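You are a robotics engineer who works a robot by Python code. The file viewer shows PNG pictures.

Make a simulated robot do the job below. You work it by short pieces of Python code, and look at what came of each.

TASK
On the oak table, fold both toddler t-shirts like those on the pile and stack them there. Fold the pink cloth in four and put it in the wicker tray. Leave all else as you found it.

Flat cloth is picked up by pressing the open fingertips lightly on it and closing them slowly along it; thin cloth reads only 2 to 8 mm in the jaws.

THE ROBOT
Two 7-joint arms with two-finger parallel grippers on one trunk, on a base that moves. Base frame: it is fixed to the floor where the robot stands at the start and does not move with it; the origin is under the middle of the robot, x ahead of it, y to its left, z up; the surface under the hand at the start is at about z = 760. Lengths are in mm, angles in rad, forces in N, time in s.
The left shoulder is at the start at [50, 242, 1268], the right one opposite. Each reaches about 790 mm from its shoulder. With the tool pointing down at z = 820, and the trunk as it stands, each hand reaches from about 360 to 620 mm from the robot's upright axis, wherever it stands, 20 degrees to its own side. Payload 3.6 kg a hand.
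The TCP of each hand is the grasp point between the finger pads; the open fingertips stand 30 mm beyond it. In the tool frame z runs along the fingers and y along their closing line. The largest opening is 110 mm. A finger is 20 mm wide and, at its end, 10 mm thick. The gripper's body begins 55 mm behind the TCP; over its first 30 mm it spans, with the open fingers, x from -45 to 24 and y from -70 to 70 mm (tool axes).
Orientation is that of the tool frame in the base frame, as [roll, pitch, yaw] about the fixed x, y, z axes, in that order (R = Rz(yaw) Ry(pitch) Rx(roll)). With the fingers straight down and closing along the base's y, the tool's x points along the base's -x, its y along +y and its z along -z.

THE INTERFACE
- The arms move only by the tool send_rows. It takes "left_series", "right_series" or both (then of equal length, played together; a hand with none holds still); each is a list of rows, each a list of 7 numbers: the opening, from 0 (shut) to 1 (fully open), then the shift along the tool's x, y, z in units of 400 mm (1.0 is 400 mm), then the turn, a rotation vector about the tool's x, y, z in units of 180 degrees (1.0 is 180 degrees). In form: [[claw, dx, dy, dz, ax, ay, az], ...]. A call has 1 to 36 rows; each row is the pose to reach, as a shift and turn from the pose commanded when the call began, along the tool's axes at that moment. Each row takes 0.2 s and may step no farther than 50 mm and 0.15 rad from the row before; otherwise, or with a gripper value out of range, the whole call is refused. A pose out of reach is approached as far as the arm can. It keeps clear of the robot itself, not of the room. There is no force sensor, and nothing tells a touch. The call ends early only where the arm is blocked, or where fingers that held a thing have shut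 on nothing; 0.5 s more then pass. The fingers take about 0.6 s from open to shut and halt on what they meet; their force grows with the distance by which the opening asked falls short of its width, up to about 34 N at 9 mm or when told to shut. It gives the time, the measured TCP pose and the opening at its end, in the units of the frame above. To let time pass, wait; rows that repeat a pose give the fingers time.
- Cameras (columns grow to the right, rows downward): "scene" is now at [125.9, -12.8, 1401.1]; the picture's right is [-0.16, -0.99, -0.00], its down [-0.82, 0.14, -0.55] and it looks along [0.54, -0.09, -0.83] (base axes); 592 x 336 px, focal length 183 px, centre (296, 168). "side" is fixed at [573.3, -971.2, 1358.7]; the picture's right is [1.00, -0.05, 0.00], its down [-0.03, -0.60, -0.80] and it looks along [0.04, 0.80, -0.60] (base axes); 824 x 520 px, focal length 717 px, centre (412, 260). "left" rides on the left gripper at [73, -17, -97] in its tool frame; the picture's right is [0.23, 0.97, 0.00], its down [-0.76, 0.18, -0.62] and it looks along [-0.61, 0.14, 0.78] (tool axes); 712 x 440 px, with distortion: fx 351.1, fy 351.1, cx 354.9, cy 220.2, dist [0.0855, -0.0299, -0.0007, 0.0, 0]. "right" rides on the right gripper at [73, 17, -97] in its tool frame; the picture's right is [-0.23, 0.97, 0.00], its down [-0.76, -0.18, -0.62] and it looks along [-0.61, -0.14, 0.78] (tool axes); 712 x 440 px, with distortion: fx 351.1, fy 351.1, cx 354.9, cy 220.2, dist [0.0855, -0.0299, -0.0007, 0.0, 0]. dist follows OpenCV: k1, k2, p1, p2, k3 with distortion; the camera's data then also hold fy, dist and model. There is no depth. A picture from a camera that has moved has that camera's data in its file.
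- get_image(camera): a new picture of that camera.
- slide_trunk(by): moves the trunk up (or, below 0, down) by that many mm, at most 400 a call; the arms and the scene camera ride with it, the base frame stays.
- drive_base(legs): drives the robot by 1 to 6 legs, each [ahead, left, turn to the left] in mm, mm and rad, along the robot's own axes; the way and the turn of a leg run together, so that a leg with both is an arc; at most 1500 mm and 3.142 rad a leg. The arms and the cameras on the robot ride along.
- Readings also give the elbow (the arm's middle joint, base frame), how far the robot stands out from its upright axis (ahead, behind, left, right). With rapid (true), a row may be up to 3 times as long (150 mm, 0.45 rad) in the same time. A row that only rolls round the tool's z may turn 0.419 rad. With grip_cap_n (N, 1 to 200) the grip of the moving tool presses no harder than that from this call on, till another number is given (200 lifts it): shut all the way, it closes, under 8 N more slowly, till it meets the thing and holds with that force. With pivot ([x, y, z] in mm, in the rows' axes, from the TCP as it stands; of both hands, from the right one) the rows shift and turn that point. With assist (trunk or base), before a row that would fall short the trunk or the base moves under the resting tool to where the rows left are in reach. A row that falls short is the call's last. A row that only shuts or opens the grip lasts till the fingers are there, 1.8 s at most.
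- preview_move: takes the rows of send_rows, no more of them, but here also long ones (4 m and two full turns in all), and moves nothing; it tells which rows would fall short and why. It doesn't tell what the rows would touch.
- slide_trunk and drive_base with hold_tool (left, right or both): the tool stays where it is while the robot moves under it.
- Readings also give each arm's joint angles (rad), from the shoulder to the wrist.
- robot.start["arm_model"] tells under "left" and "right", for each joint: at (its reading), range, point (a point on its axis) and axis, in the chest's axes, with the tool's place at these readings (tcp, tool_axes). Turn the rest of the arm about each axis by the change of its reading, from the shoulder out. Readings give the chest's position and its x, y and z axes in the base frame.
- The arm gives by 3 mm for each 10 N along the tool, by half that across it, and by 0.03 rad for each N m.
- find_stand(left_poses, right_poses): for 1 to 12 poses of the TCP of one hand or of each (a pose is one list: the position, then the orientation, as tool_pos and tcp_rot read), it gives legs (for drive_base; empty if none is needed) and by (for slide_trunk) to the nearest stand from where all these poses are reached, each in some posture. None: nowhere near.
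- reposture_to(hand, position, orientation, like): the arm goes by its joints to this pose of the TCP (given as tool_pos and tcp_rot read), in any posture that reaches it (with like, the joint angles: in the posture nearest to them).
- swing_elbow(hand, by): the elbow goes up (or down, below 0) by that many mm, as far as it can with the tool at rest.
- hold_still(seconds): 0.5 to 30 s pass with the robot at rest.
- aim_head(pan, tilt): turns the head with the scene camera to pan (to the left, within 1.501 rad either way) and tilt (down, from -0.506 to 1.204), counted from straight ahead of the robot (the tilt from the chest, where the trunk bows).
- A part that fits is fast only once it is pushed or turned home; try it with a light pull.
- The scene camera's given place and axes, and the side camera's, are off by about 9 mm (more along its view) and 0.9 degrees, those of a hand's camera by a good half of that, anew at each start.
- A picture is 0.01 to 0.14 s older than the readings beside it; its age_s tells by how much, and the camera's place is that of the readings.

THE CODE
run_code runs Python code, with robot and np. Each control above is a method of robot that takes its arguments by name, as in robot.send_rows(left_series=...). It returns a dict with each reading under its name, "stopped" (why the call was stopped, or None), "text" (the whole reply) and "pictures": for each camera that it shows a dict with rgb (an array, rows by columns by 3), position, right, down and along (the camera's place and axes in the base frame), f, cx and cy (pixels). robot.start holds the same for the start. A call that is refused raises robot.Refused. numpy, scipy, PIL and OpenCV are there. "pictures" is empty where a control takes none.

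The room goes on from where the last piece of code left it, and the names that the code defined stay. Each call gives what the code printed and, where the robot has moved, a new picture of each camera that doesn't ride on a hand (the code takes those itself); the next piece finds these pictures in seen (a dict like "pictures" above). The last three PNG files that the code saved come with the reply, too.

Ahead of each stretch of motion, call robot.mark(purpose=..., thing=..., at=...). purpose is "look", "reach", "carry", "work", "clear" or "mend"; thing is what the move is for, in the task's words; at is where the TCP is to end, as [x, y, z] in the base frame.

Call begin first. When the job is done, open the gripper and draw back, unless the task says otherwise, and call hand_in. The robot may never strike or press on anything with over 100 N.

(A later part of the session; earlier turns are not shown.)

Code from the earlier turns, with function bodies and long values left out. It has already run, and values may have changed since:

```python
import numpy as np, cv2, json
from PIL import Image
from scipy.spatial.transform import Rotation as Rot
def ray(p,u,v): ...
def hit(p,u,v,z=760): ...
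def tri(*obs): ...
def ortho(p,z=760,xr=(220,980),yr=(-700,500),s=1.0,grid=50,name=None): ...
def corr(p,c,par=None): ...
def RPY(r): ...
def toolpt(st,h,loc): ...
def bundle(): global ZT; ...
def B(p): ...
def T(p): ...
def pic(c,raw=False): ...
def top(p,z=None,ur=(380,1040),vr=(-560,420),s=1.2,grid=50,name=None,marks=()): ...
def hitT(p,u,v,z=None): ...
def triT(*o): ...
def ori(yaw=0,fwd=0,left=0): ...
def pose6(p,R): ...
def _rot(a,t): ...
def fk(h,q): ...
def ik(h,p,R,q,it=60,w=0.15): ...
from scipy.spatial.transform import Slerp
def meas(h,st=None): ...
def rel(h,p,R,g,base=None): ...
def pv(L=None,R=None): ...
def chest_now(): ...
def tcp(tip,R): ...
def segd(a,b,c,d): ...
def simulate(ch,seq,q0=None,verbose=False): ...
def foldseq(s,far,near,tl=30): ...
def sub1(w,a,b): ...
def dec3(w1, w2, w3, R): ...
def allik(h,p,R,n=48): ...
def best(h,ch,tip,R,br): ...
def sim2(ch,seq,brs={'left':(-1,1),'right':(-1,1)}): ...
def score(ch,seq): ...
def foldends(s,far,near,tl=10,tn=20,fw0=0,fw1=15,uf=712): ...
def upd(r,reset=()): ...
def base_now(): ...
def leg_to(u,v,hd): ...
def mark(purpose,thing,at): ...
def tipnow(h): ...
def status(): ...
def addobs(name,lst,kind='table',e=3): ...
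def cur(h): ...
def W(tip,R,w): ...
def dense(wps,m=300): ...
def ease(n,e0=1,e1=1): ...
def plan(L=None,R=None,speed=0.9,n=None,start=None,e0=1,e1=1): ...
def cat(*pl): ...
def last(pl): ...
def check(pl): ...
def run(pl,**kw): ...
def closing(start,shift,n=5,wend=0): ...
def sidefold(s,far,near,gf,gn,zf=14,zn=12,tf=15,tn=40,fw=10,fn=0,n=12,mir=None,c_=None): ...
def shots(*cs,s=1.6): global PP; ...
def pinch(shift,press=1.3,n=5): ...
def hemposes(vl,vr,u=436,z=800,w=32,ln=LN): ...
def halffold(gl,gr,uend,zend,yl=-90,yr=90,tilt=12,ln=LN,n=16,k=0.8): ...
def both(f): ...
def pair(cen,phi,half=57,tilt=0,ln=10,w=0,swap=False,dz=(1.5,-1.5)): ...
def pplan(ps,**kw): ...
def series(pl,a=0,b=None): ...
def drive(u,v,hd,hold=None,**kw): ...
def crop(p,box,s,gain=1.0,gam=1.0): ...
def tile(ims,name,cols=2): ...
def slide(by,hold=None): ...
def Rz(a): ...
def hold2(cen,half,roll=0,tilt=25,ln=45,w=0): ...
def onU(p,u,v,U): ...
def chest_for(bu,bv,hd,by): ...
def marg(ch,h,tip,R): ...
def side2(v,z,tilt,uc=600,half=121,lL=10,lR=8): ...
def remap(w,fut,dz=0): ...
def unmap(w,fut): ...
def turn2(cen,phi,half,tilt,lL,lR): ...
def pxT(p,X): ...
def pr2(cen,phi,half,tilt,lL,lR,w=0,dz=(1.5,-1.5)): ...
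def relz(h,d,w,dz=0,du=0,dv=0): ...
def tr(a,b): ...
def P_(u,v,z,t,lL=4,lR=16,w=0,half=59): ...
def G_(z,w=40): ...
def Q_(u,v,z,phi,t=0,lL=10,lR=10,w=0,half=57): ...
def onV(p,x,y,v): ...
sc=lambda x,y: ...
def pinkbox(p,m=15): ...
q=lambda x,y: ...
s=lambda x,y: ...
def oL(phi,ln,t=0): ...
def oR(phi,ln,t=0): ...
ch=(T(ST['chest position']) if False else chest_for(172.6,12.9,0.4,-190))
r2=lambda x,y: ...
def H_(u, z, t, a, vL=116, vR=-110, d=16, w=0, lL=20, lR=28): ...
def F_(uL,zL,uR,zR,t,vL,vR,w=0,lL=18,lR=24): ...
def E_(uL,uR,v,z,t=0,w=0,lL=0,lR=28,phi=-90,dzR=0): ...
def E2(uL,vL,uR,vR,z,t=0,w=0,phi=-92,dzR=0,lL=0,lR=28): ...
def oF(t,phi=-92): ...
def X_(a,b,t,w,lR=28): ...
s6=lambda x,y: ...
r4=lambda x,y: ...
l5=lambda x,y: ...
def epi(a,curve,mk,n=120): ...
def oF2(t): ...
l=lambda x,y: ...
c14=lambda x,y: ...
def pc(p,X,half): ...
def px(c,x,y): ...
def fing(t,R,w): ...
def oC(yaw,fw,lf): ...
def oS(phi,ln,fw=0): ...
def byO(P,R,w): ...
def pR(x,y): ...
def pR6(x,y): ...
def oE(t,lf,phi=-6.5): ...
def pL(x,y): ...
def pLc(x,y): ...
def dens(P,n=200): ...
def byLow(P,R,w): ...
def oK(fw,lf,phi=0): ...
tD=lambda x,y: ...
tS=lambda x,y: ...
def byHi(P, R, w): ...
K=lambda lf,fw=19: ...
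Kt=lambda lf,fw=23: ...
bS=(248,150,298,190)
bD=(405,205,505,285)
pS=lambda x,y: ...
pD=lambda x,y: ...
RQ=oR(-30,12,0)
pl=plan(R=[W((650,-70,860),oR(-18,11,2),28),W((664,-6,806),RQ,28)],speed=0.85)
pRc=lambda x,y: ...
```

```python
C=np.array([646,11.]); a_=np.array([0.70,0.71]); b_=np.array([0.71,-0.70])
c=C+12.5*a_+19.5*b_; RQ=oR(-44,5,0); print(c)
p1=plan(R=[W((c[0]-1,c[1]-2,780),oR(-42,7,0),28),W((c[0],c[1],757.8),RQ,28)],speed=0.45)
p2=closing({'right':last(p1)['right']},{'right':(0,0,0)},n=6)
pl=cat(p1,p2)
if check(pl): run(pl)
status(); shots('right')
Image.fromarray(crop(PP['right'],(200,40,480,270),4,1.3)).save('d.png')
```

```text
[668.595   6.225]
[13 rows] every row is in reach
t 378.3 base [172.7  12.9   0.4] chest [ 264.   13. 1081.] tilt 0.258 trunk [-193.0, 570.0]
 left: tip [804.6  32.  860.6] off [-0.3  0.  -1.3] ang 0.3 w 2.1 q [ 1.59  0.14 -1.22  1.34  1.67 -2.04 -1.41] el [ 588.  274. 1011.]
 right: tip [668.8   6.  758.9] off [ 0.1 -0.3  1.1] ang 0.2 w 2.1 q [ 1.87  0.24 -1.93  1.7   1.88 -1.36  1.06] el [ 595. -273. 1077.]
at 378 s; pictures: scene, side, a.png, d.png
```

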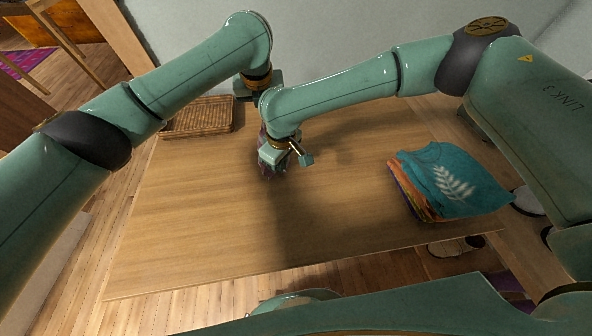

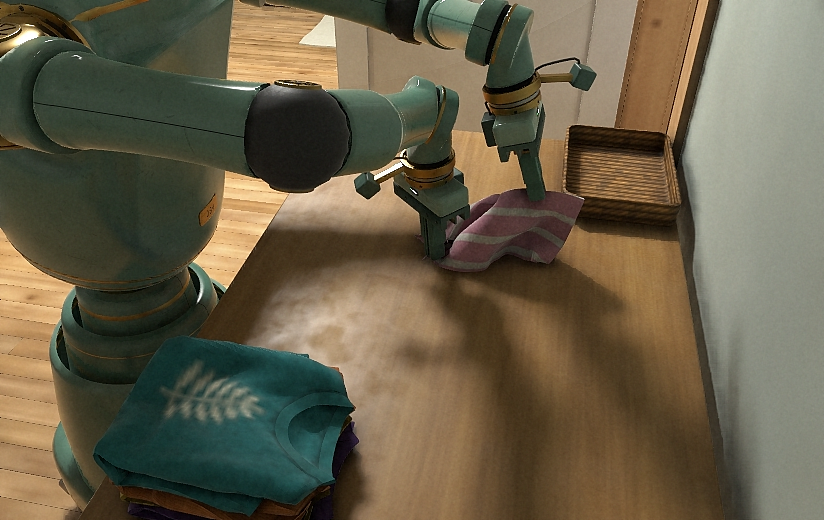

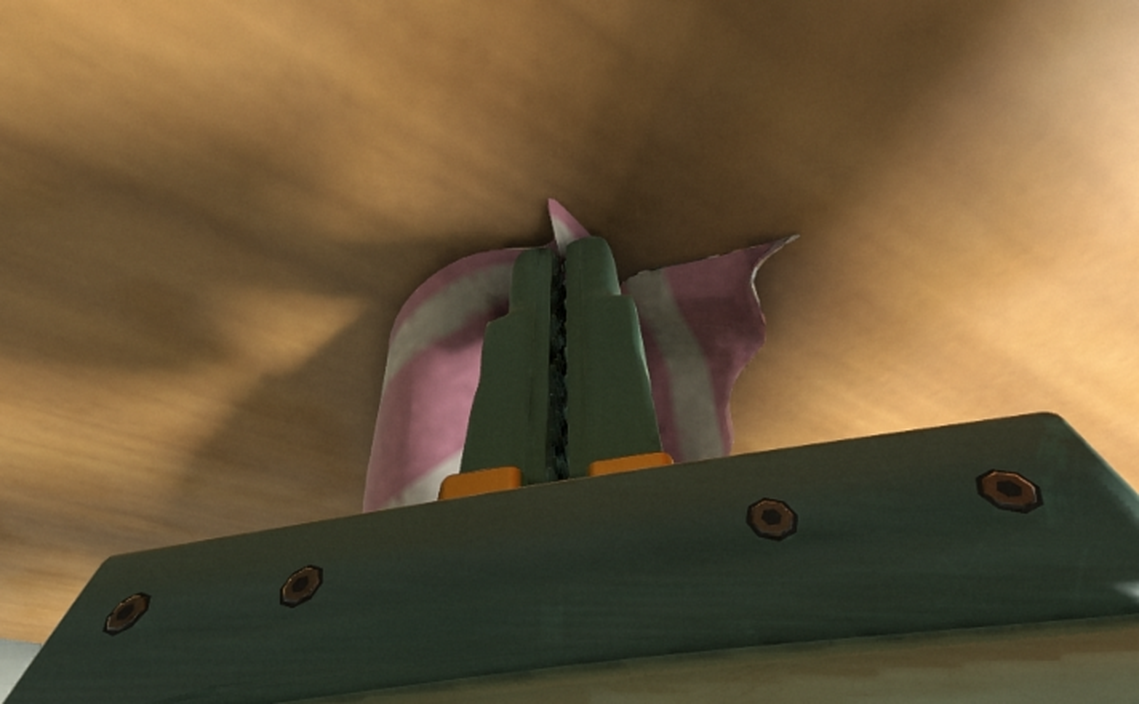

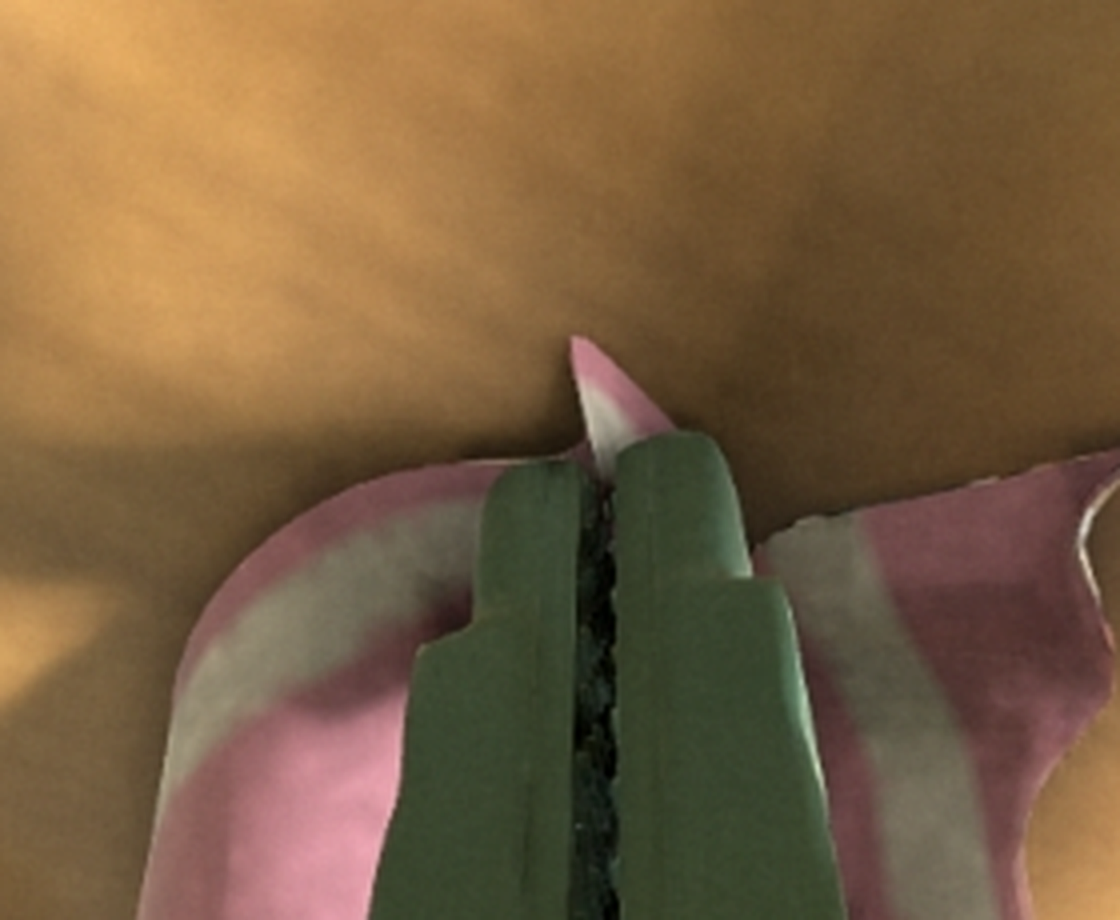

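```python
p1=plan(L=[W((800,31,848),Kt(0,18),0),W((786,26,820),Kt(0,16),0)],R=[W((669,-8,778),oR(-40,6,0),0),W((664,-78,786),oR(-8,8,0),0)],speed=0.7)
RLq=oL(38,12,0)
p0={'left':[W((786,26,820),Kt(0,16),22)],'right':[last(p1)['right']]}
mid=Slerp([0,1],Rot.from_matrix([Kt(0,16),RLq]))([0.08,0.6]).as_matrix()
print(Rot.from_matrix(RLq@Kt(0,16).T).as_rotvec(degrees=True))
p2=plan(L=[W((778,36,860),mid[0],26),W((700,90,865),mid[1],28),W((640,85,815),RLq,28)],start=last(p0),speed=0.9)
p2['right']=[last(p1)['right']]*len(p2['left'])
pl=cat(cat(p1,p0),p2)
ok=check(pl)
```

```text
[-31.12500533  15.51835521 125.90281528]
[28 rows] every row is in reach
at 378 s; pictures: scene, side
```

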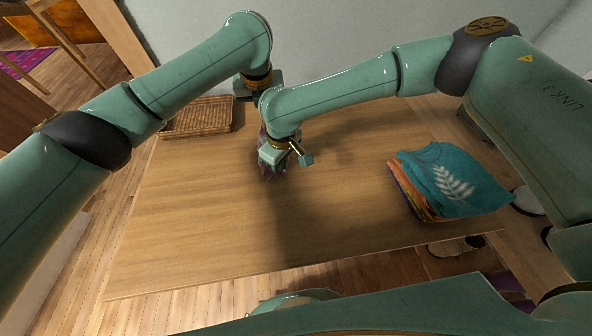

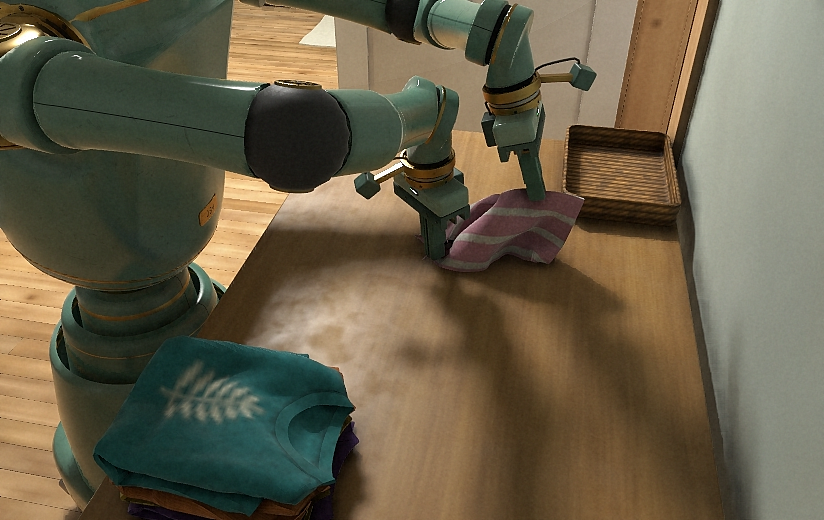

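```python
RLq=oL(25,12,0)
mid=Slerp([0,1],Rot.from_matrix([Kt(0,16),RLq]))([0.08,0.6]).as_matrix()
p2=plan(L=[W((778,36,860),mid[0],26),W((705,88,865),mid[1],28),W((645,85,822),RLq,28)],start=last(p0),speed=0.9)
p2['right']=[last(p1)['right']]*len(p2['left'])
mark('work','pink cloth right corner',(664,-78,786)); ok=run(cat(p1,p0))
if ok:
    mark('reach','pink cloth left corner',(645,60,762)); run({'left':p2['left']})
status(); shots('left')
tile([crop(PP['scene'],(205,90,335,200),7,1.3),crop(PP['side'],(385,150,585,300),4.5,1.4)],'c.png')
```

```text
t 384.7 base [172.7  12.9   0.4] chest [ 265.   13. 1080.] tilt 0.26 trunk [-193.0, 570.0]
 left: tip [644.8  84.4 820.8] off [ 0.  -0.6 -1.1] ang 0.4 w 26.0 q [ 1.63  0.59 -1.47  2.02  1.89 -1.72  0.8 ] el [ 551.  405. 1023.]
 right: tip [664.1 -78.5 785.1] off [ 0.1 -0.4 -0.9] ang 0.2 w 2.1 q [ 1.85  0.57 -1.82  1.89  1.93 -1.42  0.3 ] el [ 564. -372. 1072.]
at 385 s; pictures: scene, side, a.png, c.png
```

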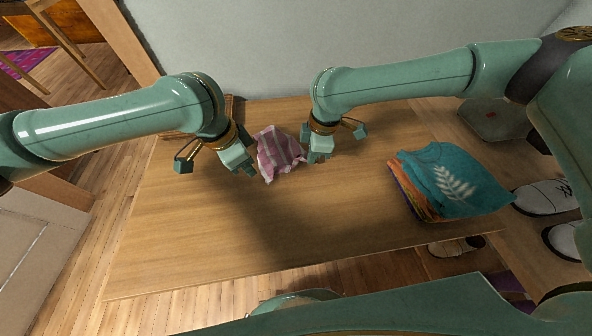

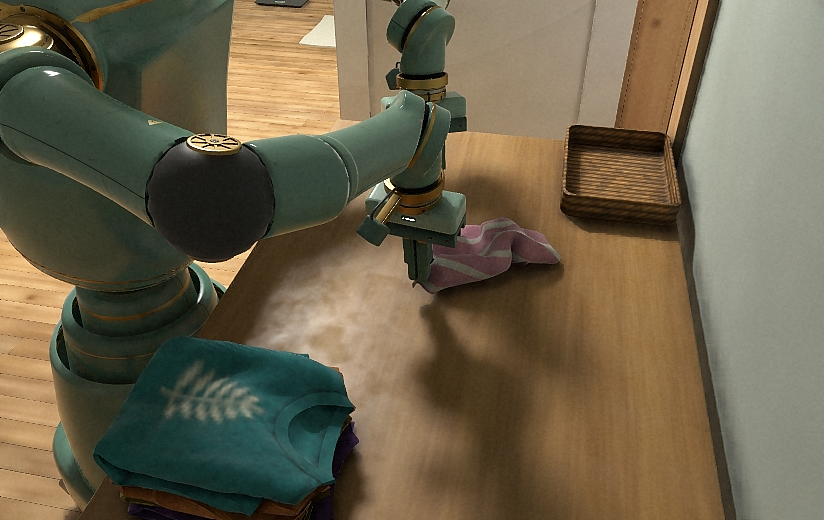

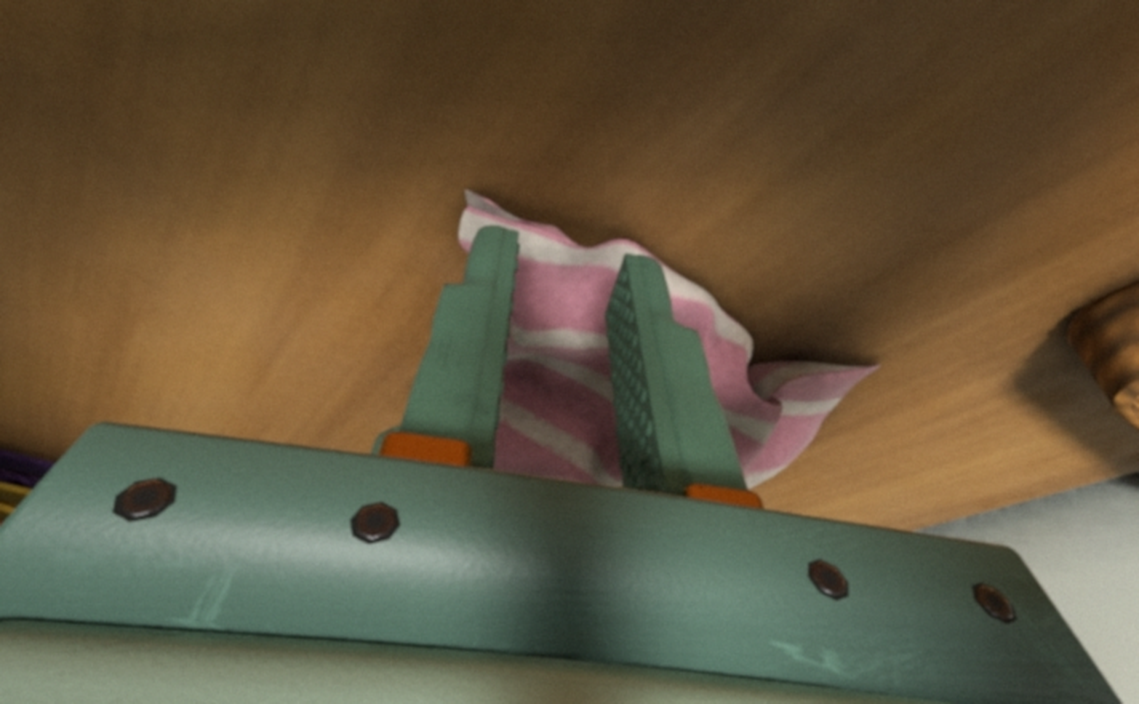

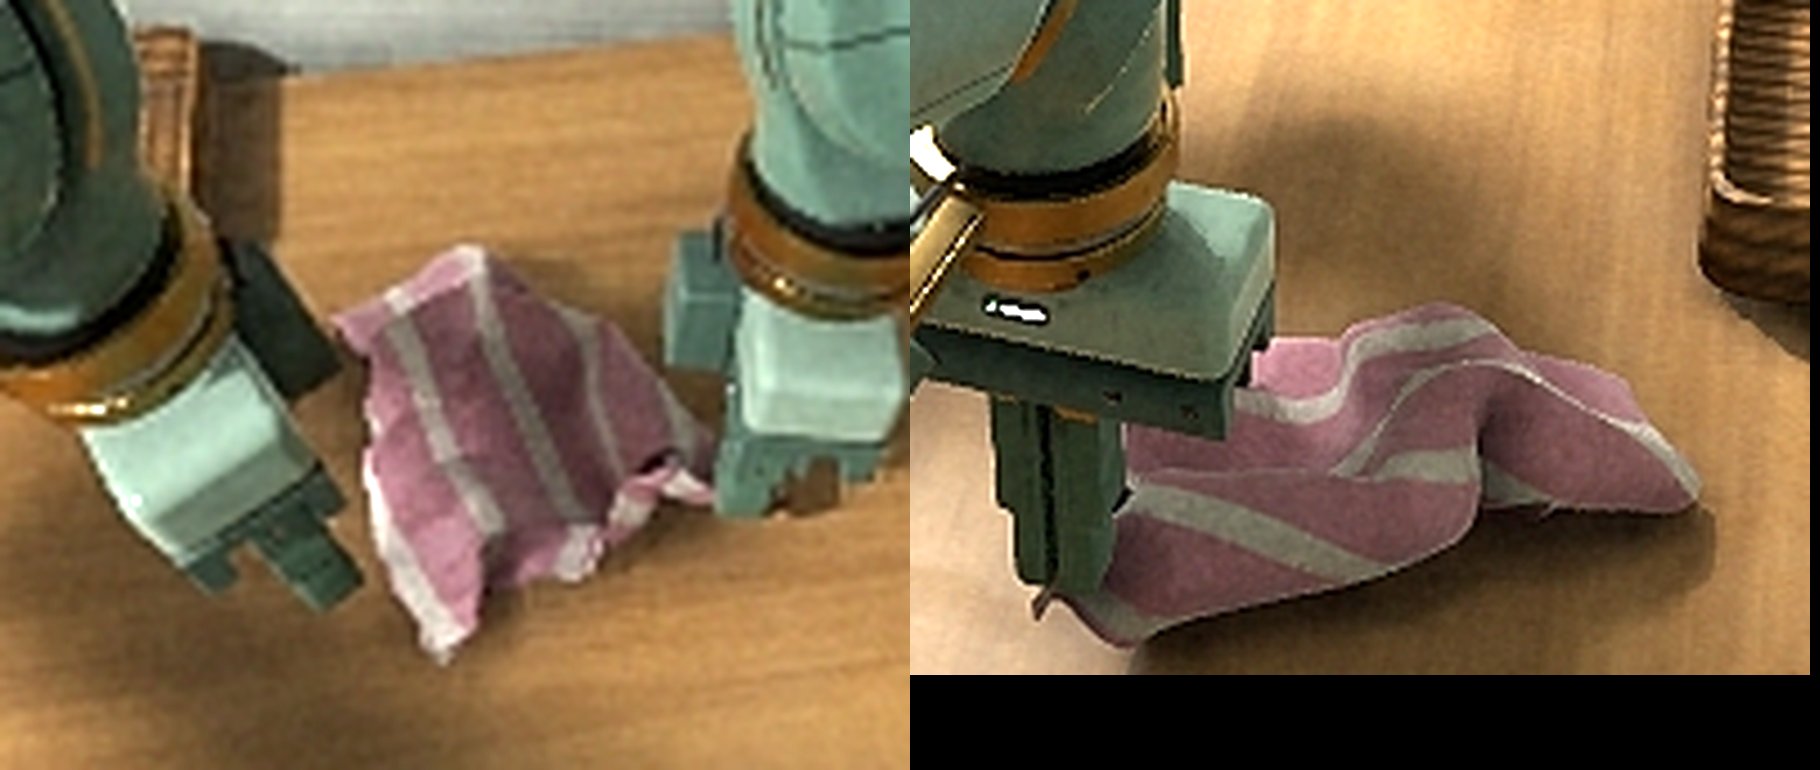

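```python
pS=lambda x,y:(PP['scene'],205+x/7,90+y/7)
print('tip',triT(pL(467,190),pS(443,663)))
print('stripe1 end',triT(pL(460,228),pS(455,632)))
bL=(270,100,430,240)
tile([crop(PP['left'],bL,6,1.3),crop(PP['scene'],(245,150,300,192),18,1.3)],'d.png')
for x,y in ((467,190),(500,207),(530,222),(560,230),(585,246),(620,239),(460,228),(468,250)):
    print((x,y),[hitT(*pL(x,y),z)[:2].round() for z in (761,770,780,790)])
for x,y in ((443,663),(425,640),(455,632),(478,620),(485,580),(490,530),(385,570),(370,470)):
    print((x,y),[hitT(*pS(x,y),z)[:2].round() for z in (761,770,780,790)])
```

```text
tip (array([626.5,  43.8, 756.9]), array([1.6, 1.6]))
stripe1 end (array([630.6,  37.1, 770.5]), array([2.8, 2.8]))
(467, 190) [array([624.,  48.]), array([622.,  54.]), array([620.,  61.]), array([618.,  68.])]
(500, 207) [array([637.,  49.]), array([634.,  55.]), array([631.,  62.]), array([629.,  69.])]
(530, 222) [array([649.,  51.]), array([646.,  57.]), array([642.,  64.]), array([639.,  71.])]
(560, 230) [array([660.,  55.]), array([656.,  61.]), array([652.,  68.]), array([648.,  74.])]
(585, 246) [array([672.,  55.]), array([667.,  61.]), array([662.,  68.]), array([657.,  74.])]
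(620, 239) [array([680.,  66.]), array([675.,  72.]), array([670.,  78.]), array([664.,  83.])]
(460, 228) [array([630.,  31.]), array([628.,  39.]), array([626.,  47.]), array([623.,  55.])]
(468, 250) [array([638.,  24.]), array([635.,  32.]), array([632.,  40.]), array([629.,  48.])]
(443, 663) [array([626.,  43.]), array([621.,  42.]), array([615.,  41.]), array([610.,  40.])]
(425, 640) [array([638.,  49.]), array([632.,  48.]), array([626.,  47.]), array([621.,  46.])]
(455, 632) [array([639.,  37.]), array([634.,  36.]), array([628.,  36.]), array([622.,  35.])]
(478, 620) [array([643.,  28.]), array([638.,  27.]), array([632.,  26.]), array([626.,  26.])]
(485, 580) [array([662.,  23.]), array([656.,  23.]), array([650.,  22.]), array([643.,  22.])]
(490, 530) [array([686.,  19.]), array([680.,  18.]), array([673.,  18.]), array([666.,  18.])]
(385, 570) [array([673.,  63.]), array([667.,  62.]), array([661.,  61.]), array([654.,  59.])]
(370, 470) [array([726.,  67.]), array([719.,  66.]), array([711.,  65.]), array([704.,  63.])]
at 385 s; pictures: d.png
```

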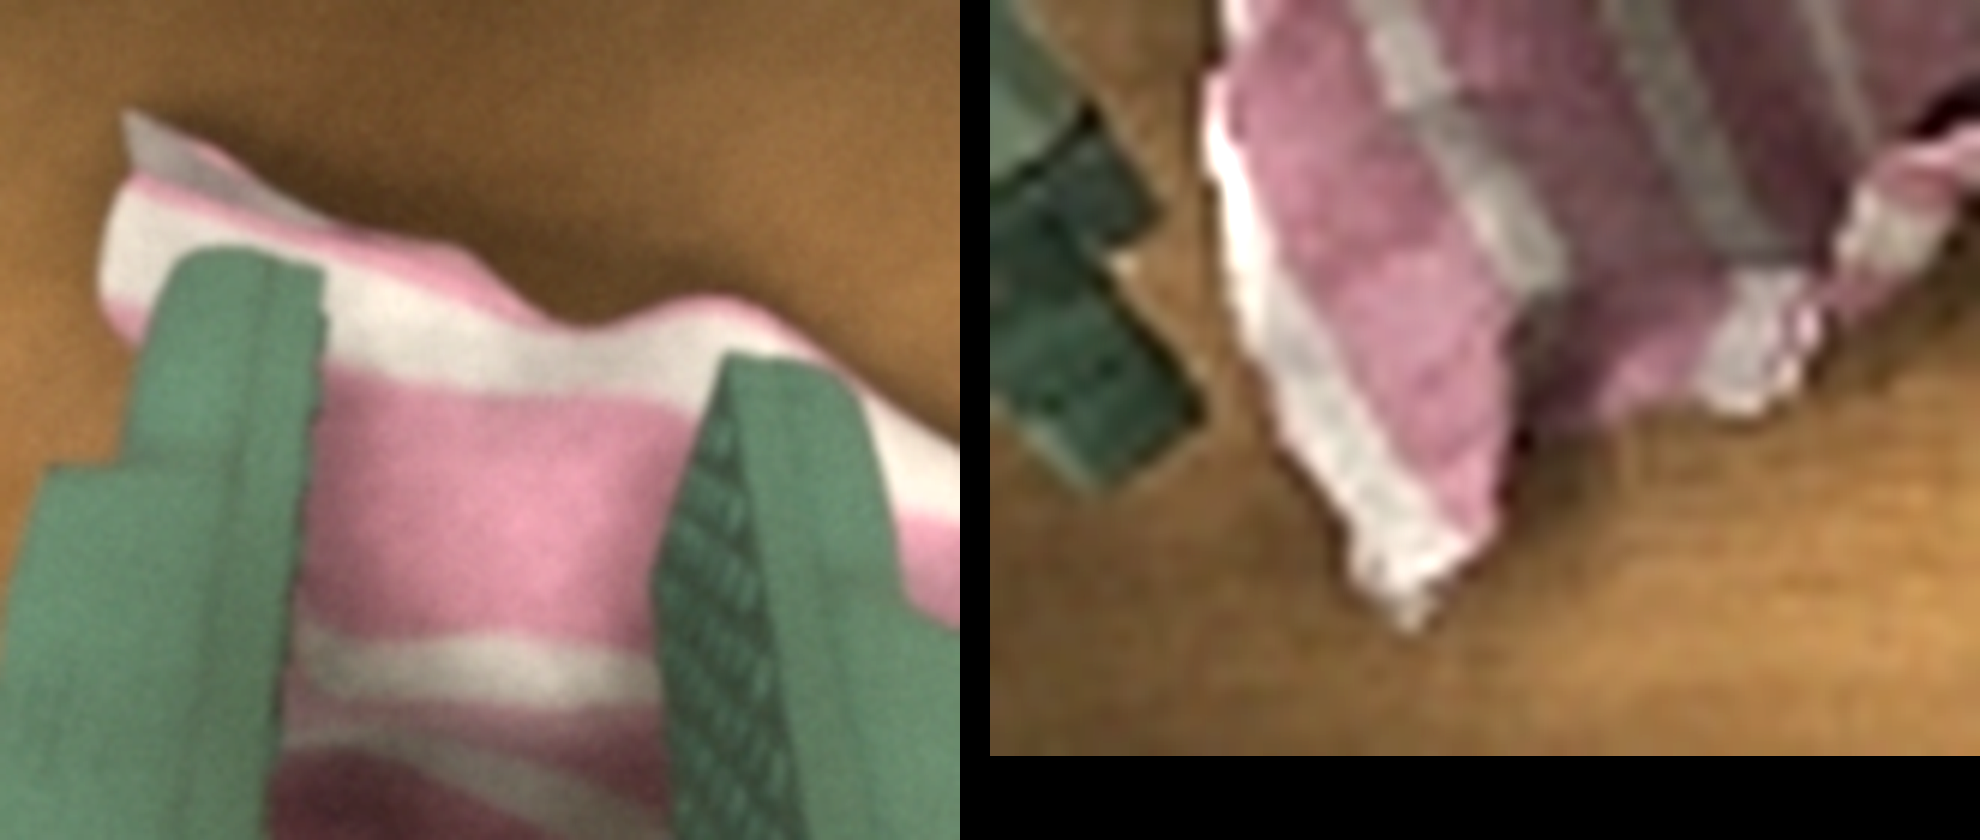

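```python
pl=plan(R=[W((655,-140,784),oR(0,8,0),0),W((646,-196,780),oR(5,8,0),0)],speed=0.5)
if check(pl):
    mark('work','pink cloth right corner',(646,-196,780)); run(pl)
status(); shots('left','right')
tile([crop(PP['scene'],(235,110,385,215),6,1.3),crop(PP['side'],(385,170,585,330),4.5,1.4)],'c.png')
```

```text
[7 rows] every row is in reach
t 386.8 base [172.7  12.9   0.4] chest [ 265.   13. 1080.] tilt 0.26 trunk [-193.0, 570.0]
 left: tip [644.8  84.2 821.4] off [-0.1 -0.7 -0.5] ang 0.3 w 26.0 q [ 1.63  0.59 -1.47  2.02  1.89 -1.72  0.8 ] el [ 551.  405. 1023.]
 right: tip [ 645.7 -197.1  778.9] off [-0.3 -1.1 -1.1] ang 0.2 w 2.1 q [ 1.8   0.94 -1.79  2.01  1.95 -1.47 -0.16] el [ 493. -463. 1062.]
at 387 s; pictures: scene, side, a.png, b.png, c.png
```

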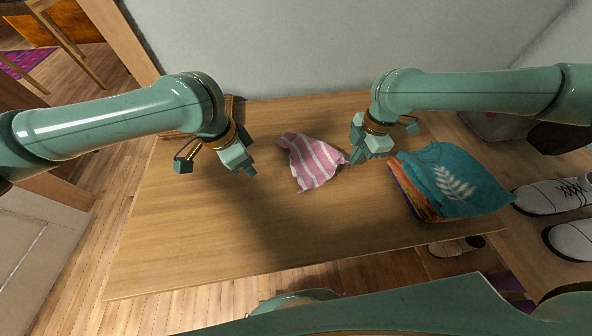

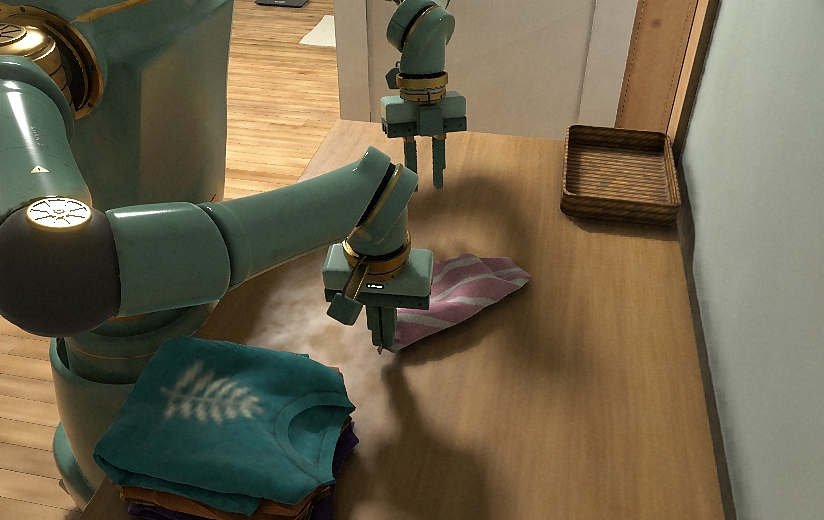

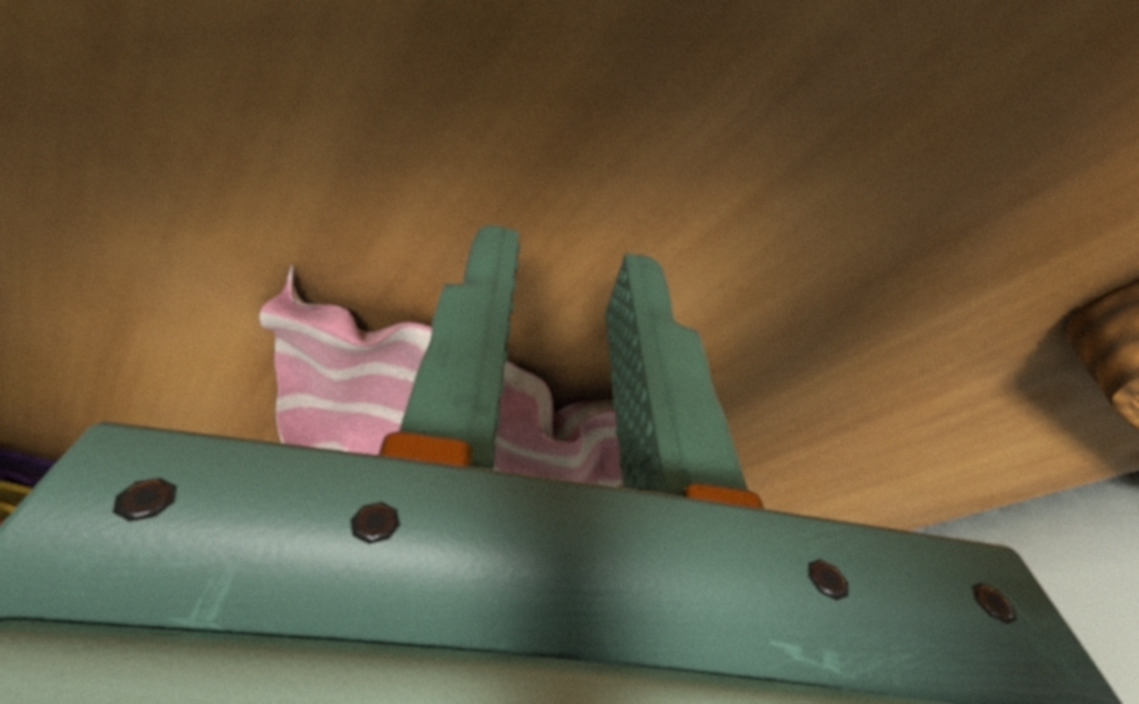

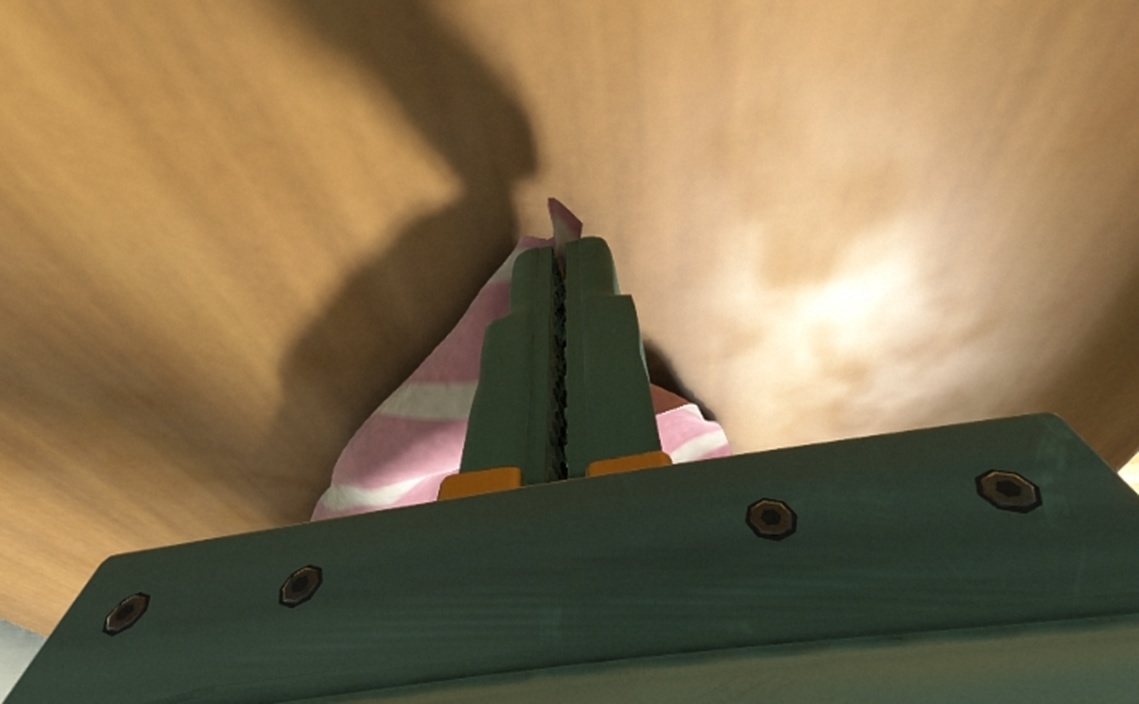

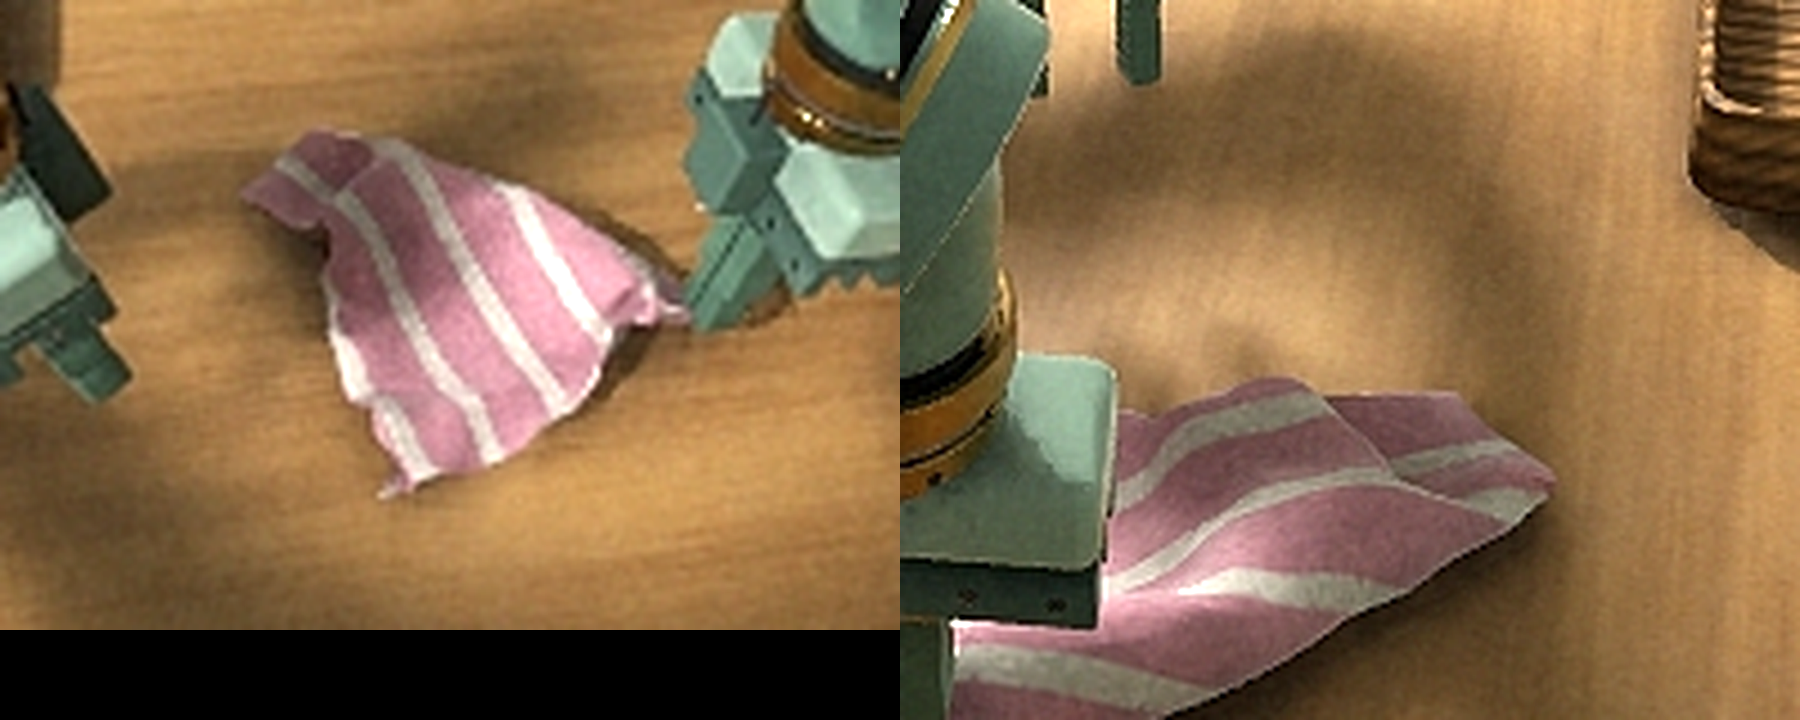

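```python
for t,R in (((660,-60,1060),oR(0,8,0)),((660,-60,1060),oR(0,0,10)),((680,-80,1060),oR(0,8,12)),((660,-60,1060),oR(0,25,0))): print(marg(ch,'right',t,R))
for t,R in (((650,120,890),oL(0,70,0)),((650,10,880),oL(0,80,0)),((650,10,880),oL(-20,80,0)),((650,10,880),oL(20,80,0))): print(marg(ch,'left',t,R))
Rw=[W((650,-165,860),oR(4,9,0),0),W((660,-105,985),oR(2,10,4),0),W((665,-70,1062),oR(0,10,8),0)]
Lw=[W((648,115,860),oL(15,35,0),32),W((650,130,900),oL(0,68,0),36)]
pl=plan(L=Lw,R=Rw,speed=0.8)
ok=check(pl)
```

```text
0.4
0.8
1.2
0.9
1.9
2.5
1.5
2.8
[11 rows] every row is in reach
at 387 s; pictures: scene, side
```

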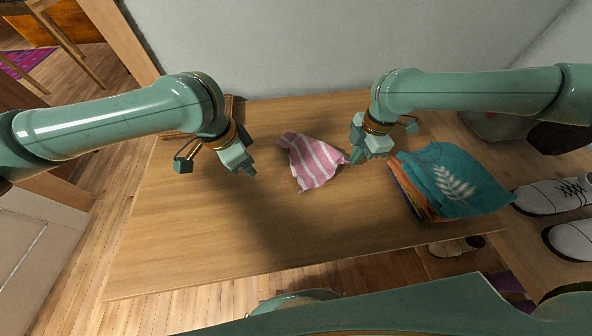

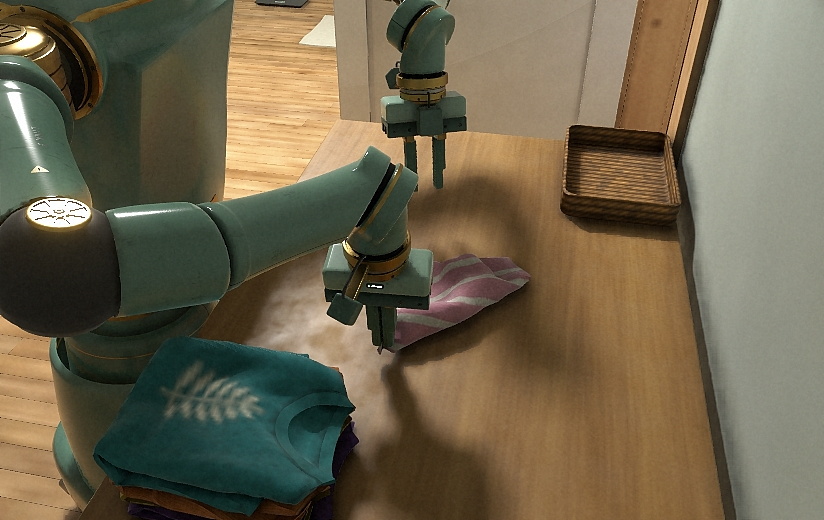

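```python
mark('carry','pink cloth',(665,-70,1062)); run(pl)
status(); shots('left')
tile([crop(PP['scene'],(230,30,390,210),5,1.3),crop(PP['side'],(340,30,560,310),3.3,1.4)],'c.png')
```

```text
t 390.0 base [172.7  12.9   0.4] chest [ 265.   13. 1079.] tilt 0.261 trunk [-193.0, 570.0]
 left: tip [650.3 129.6 899.3] off [ 0.2 -0.4 -0.7] ang 0.3 w 35.9 q [ 1.02  1.01 -0.84  1.95  2.48 -1.12 -0.78] el [421. 508. 953.]
 right: tip [ 665.4  -69.9 1061.3] off [ 0.4  0.  -0.8] ang 0.1 w 2.1 q [ 2.44  0.56 -1.67  1.79  2.59 -1.77  0.22] el [ 519. -369. 1230.]
at 390 s; pictures: scene, side, a.png, c.png
```

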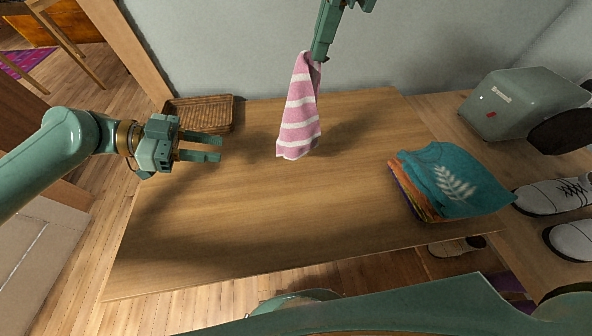

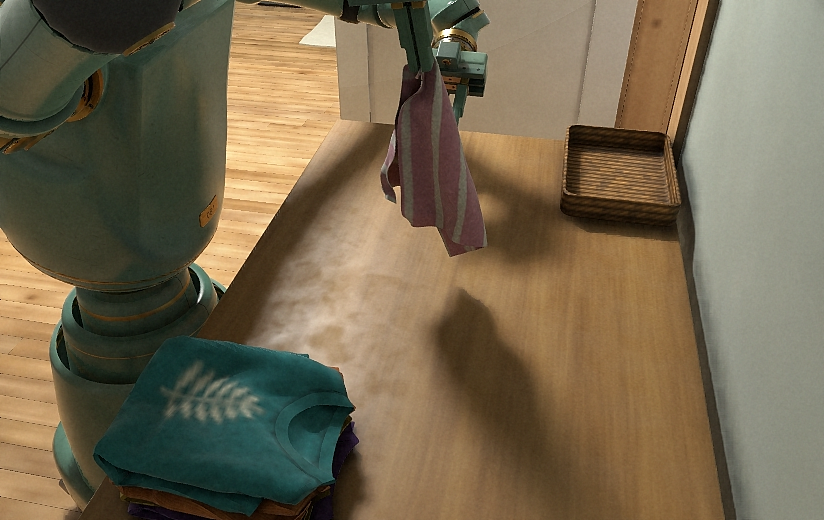

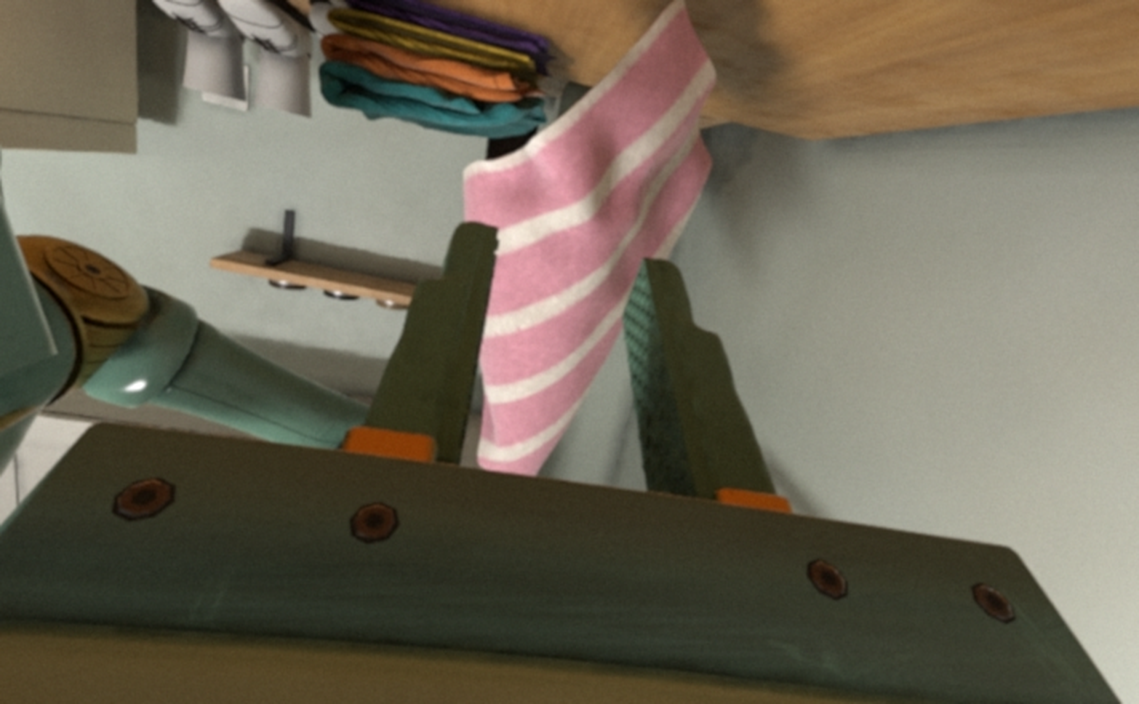

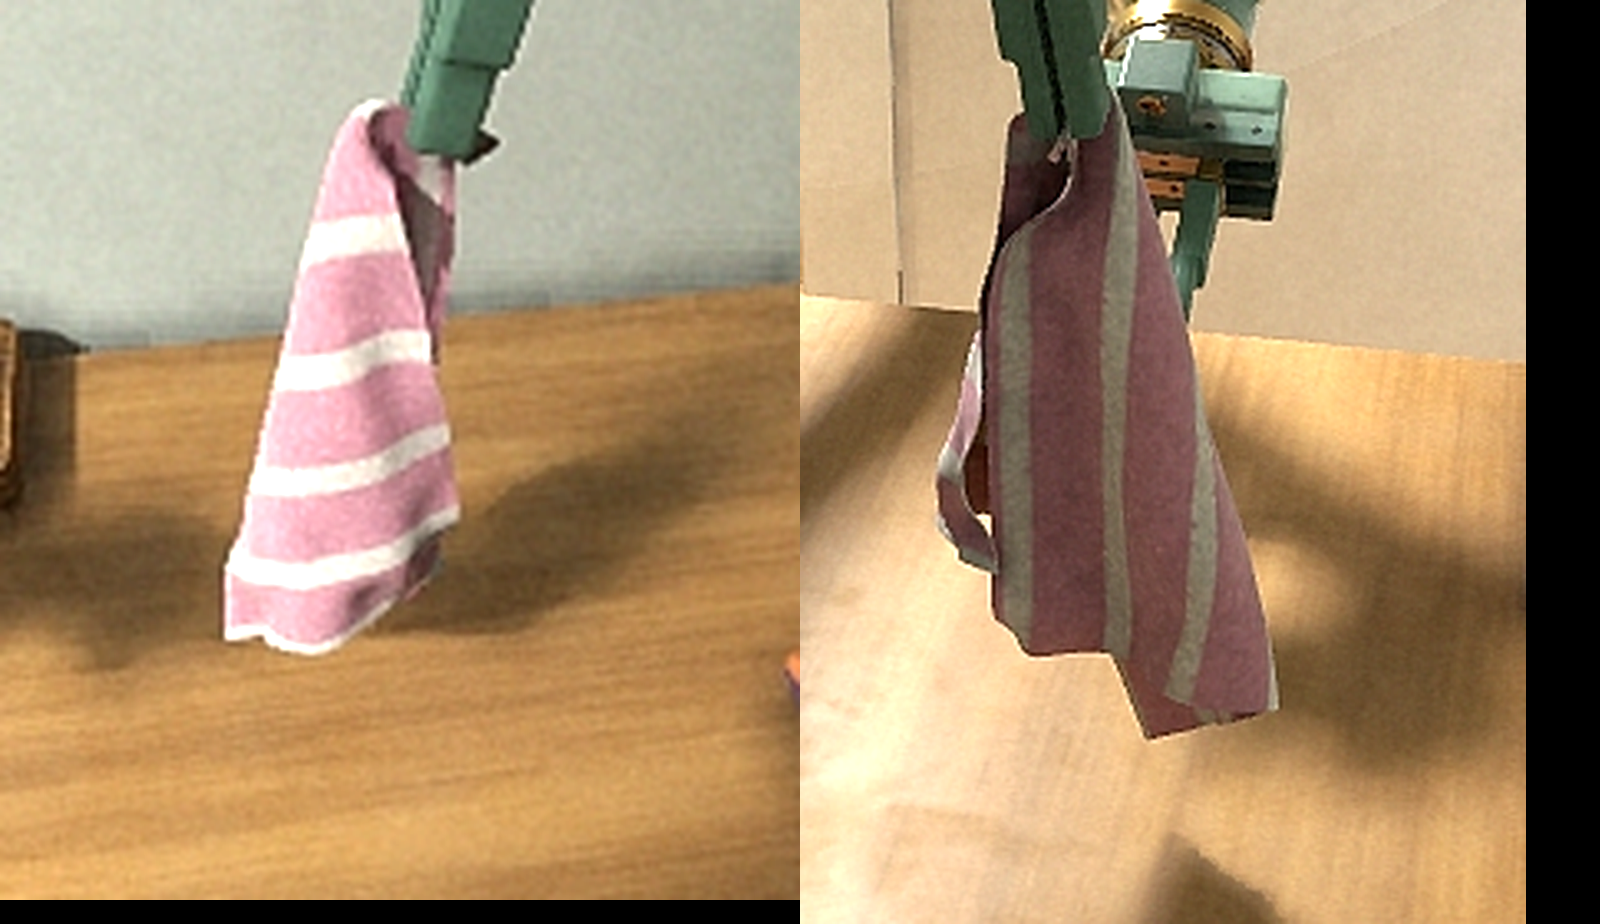

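```python
bS=(270,105,330,170); bD=(370,110,420,215)
tile([crop(PP['scene'],bS,14,1.2),crop(PP['side'],bD,9,1.6)],'d.png')
pS=lambda x,y:(PP['scene'],230+x/5,30+y/5); pD=lambda x,y:(PP['side'],340+(x-800)/3.3,30+y/3.3)
for nm,s_,d_ in (('corner',(432,578),(995,572)),('corner b',(440,555),(995,572)),('stripe1',(458,513),(965,470)),('stripe2',(450,433),(983,365)),('white bulge',(325,652),(960,558)),('white bulge2',(380,620),(960,558))):
    print(nm,triT(pS(*s_),pD(*d_)))
print('white left',triT(pS(228,638),pL(530,152)),triT(pS(310,654),pL(468,168)))
```

```text
corner (array([638.2, -82.1, 892.3]), array([3.2, 3.2]))
corner b (array([642.2, -87.9, 898.5]), array([0.1, 0.1]))
stripe1 (array([630.6, -88. , 938.4]), array([1.7, 1.7]))
stripe2 (array([636. , -81.8, 976.5]), array([2.1, 2.1]))
white bulge (array([617.1, -32.7, 868.5]), array([1.7, 1.7]))
white bulge2 (array([621.8, -57.5, 883.2]), array([0., 0.]))
white left (array([636.3,  11.1, 866.8]), array([0.9, 0.9])) (array([609.6, -24. , 880.3]), array([0.7, 0.7]))
at 390 s; pictures: d.png
```

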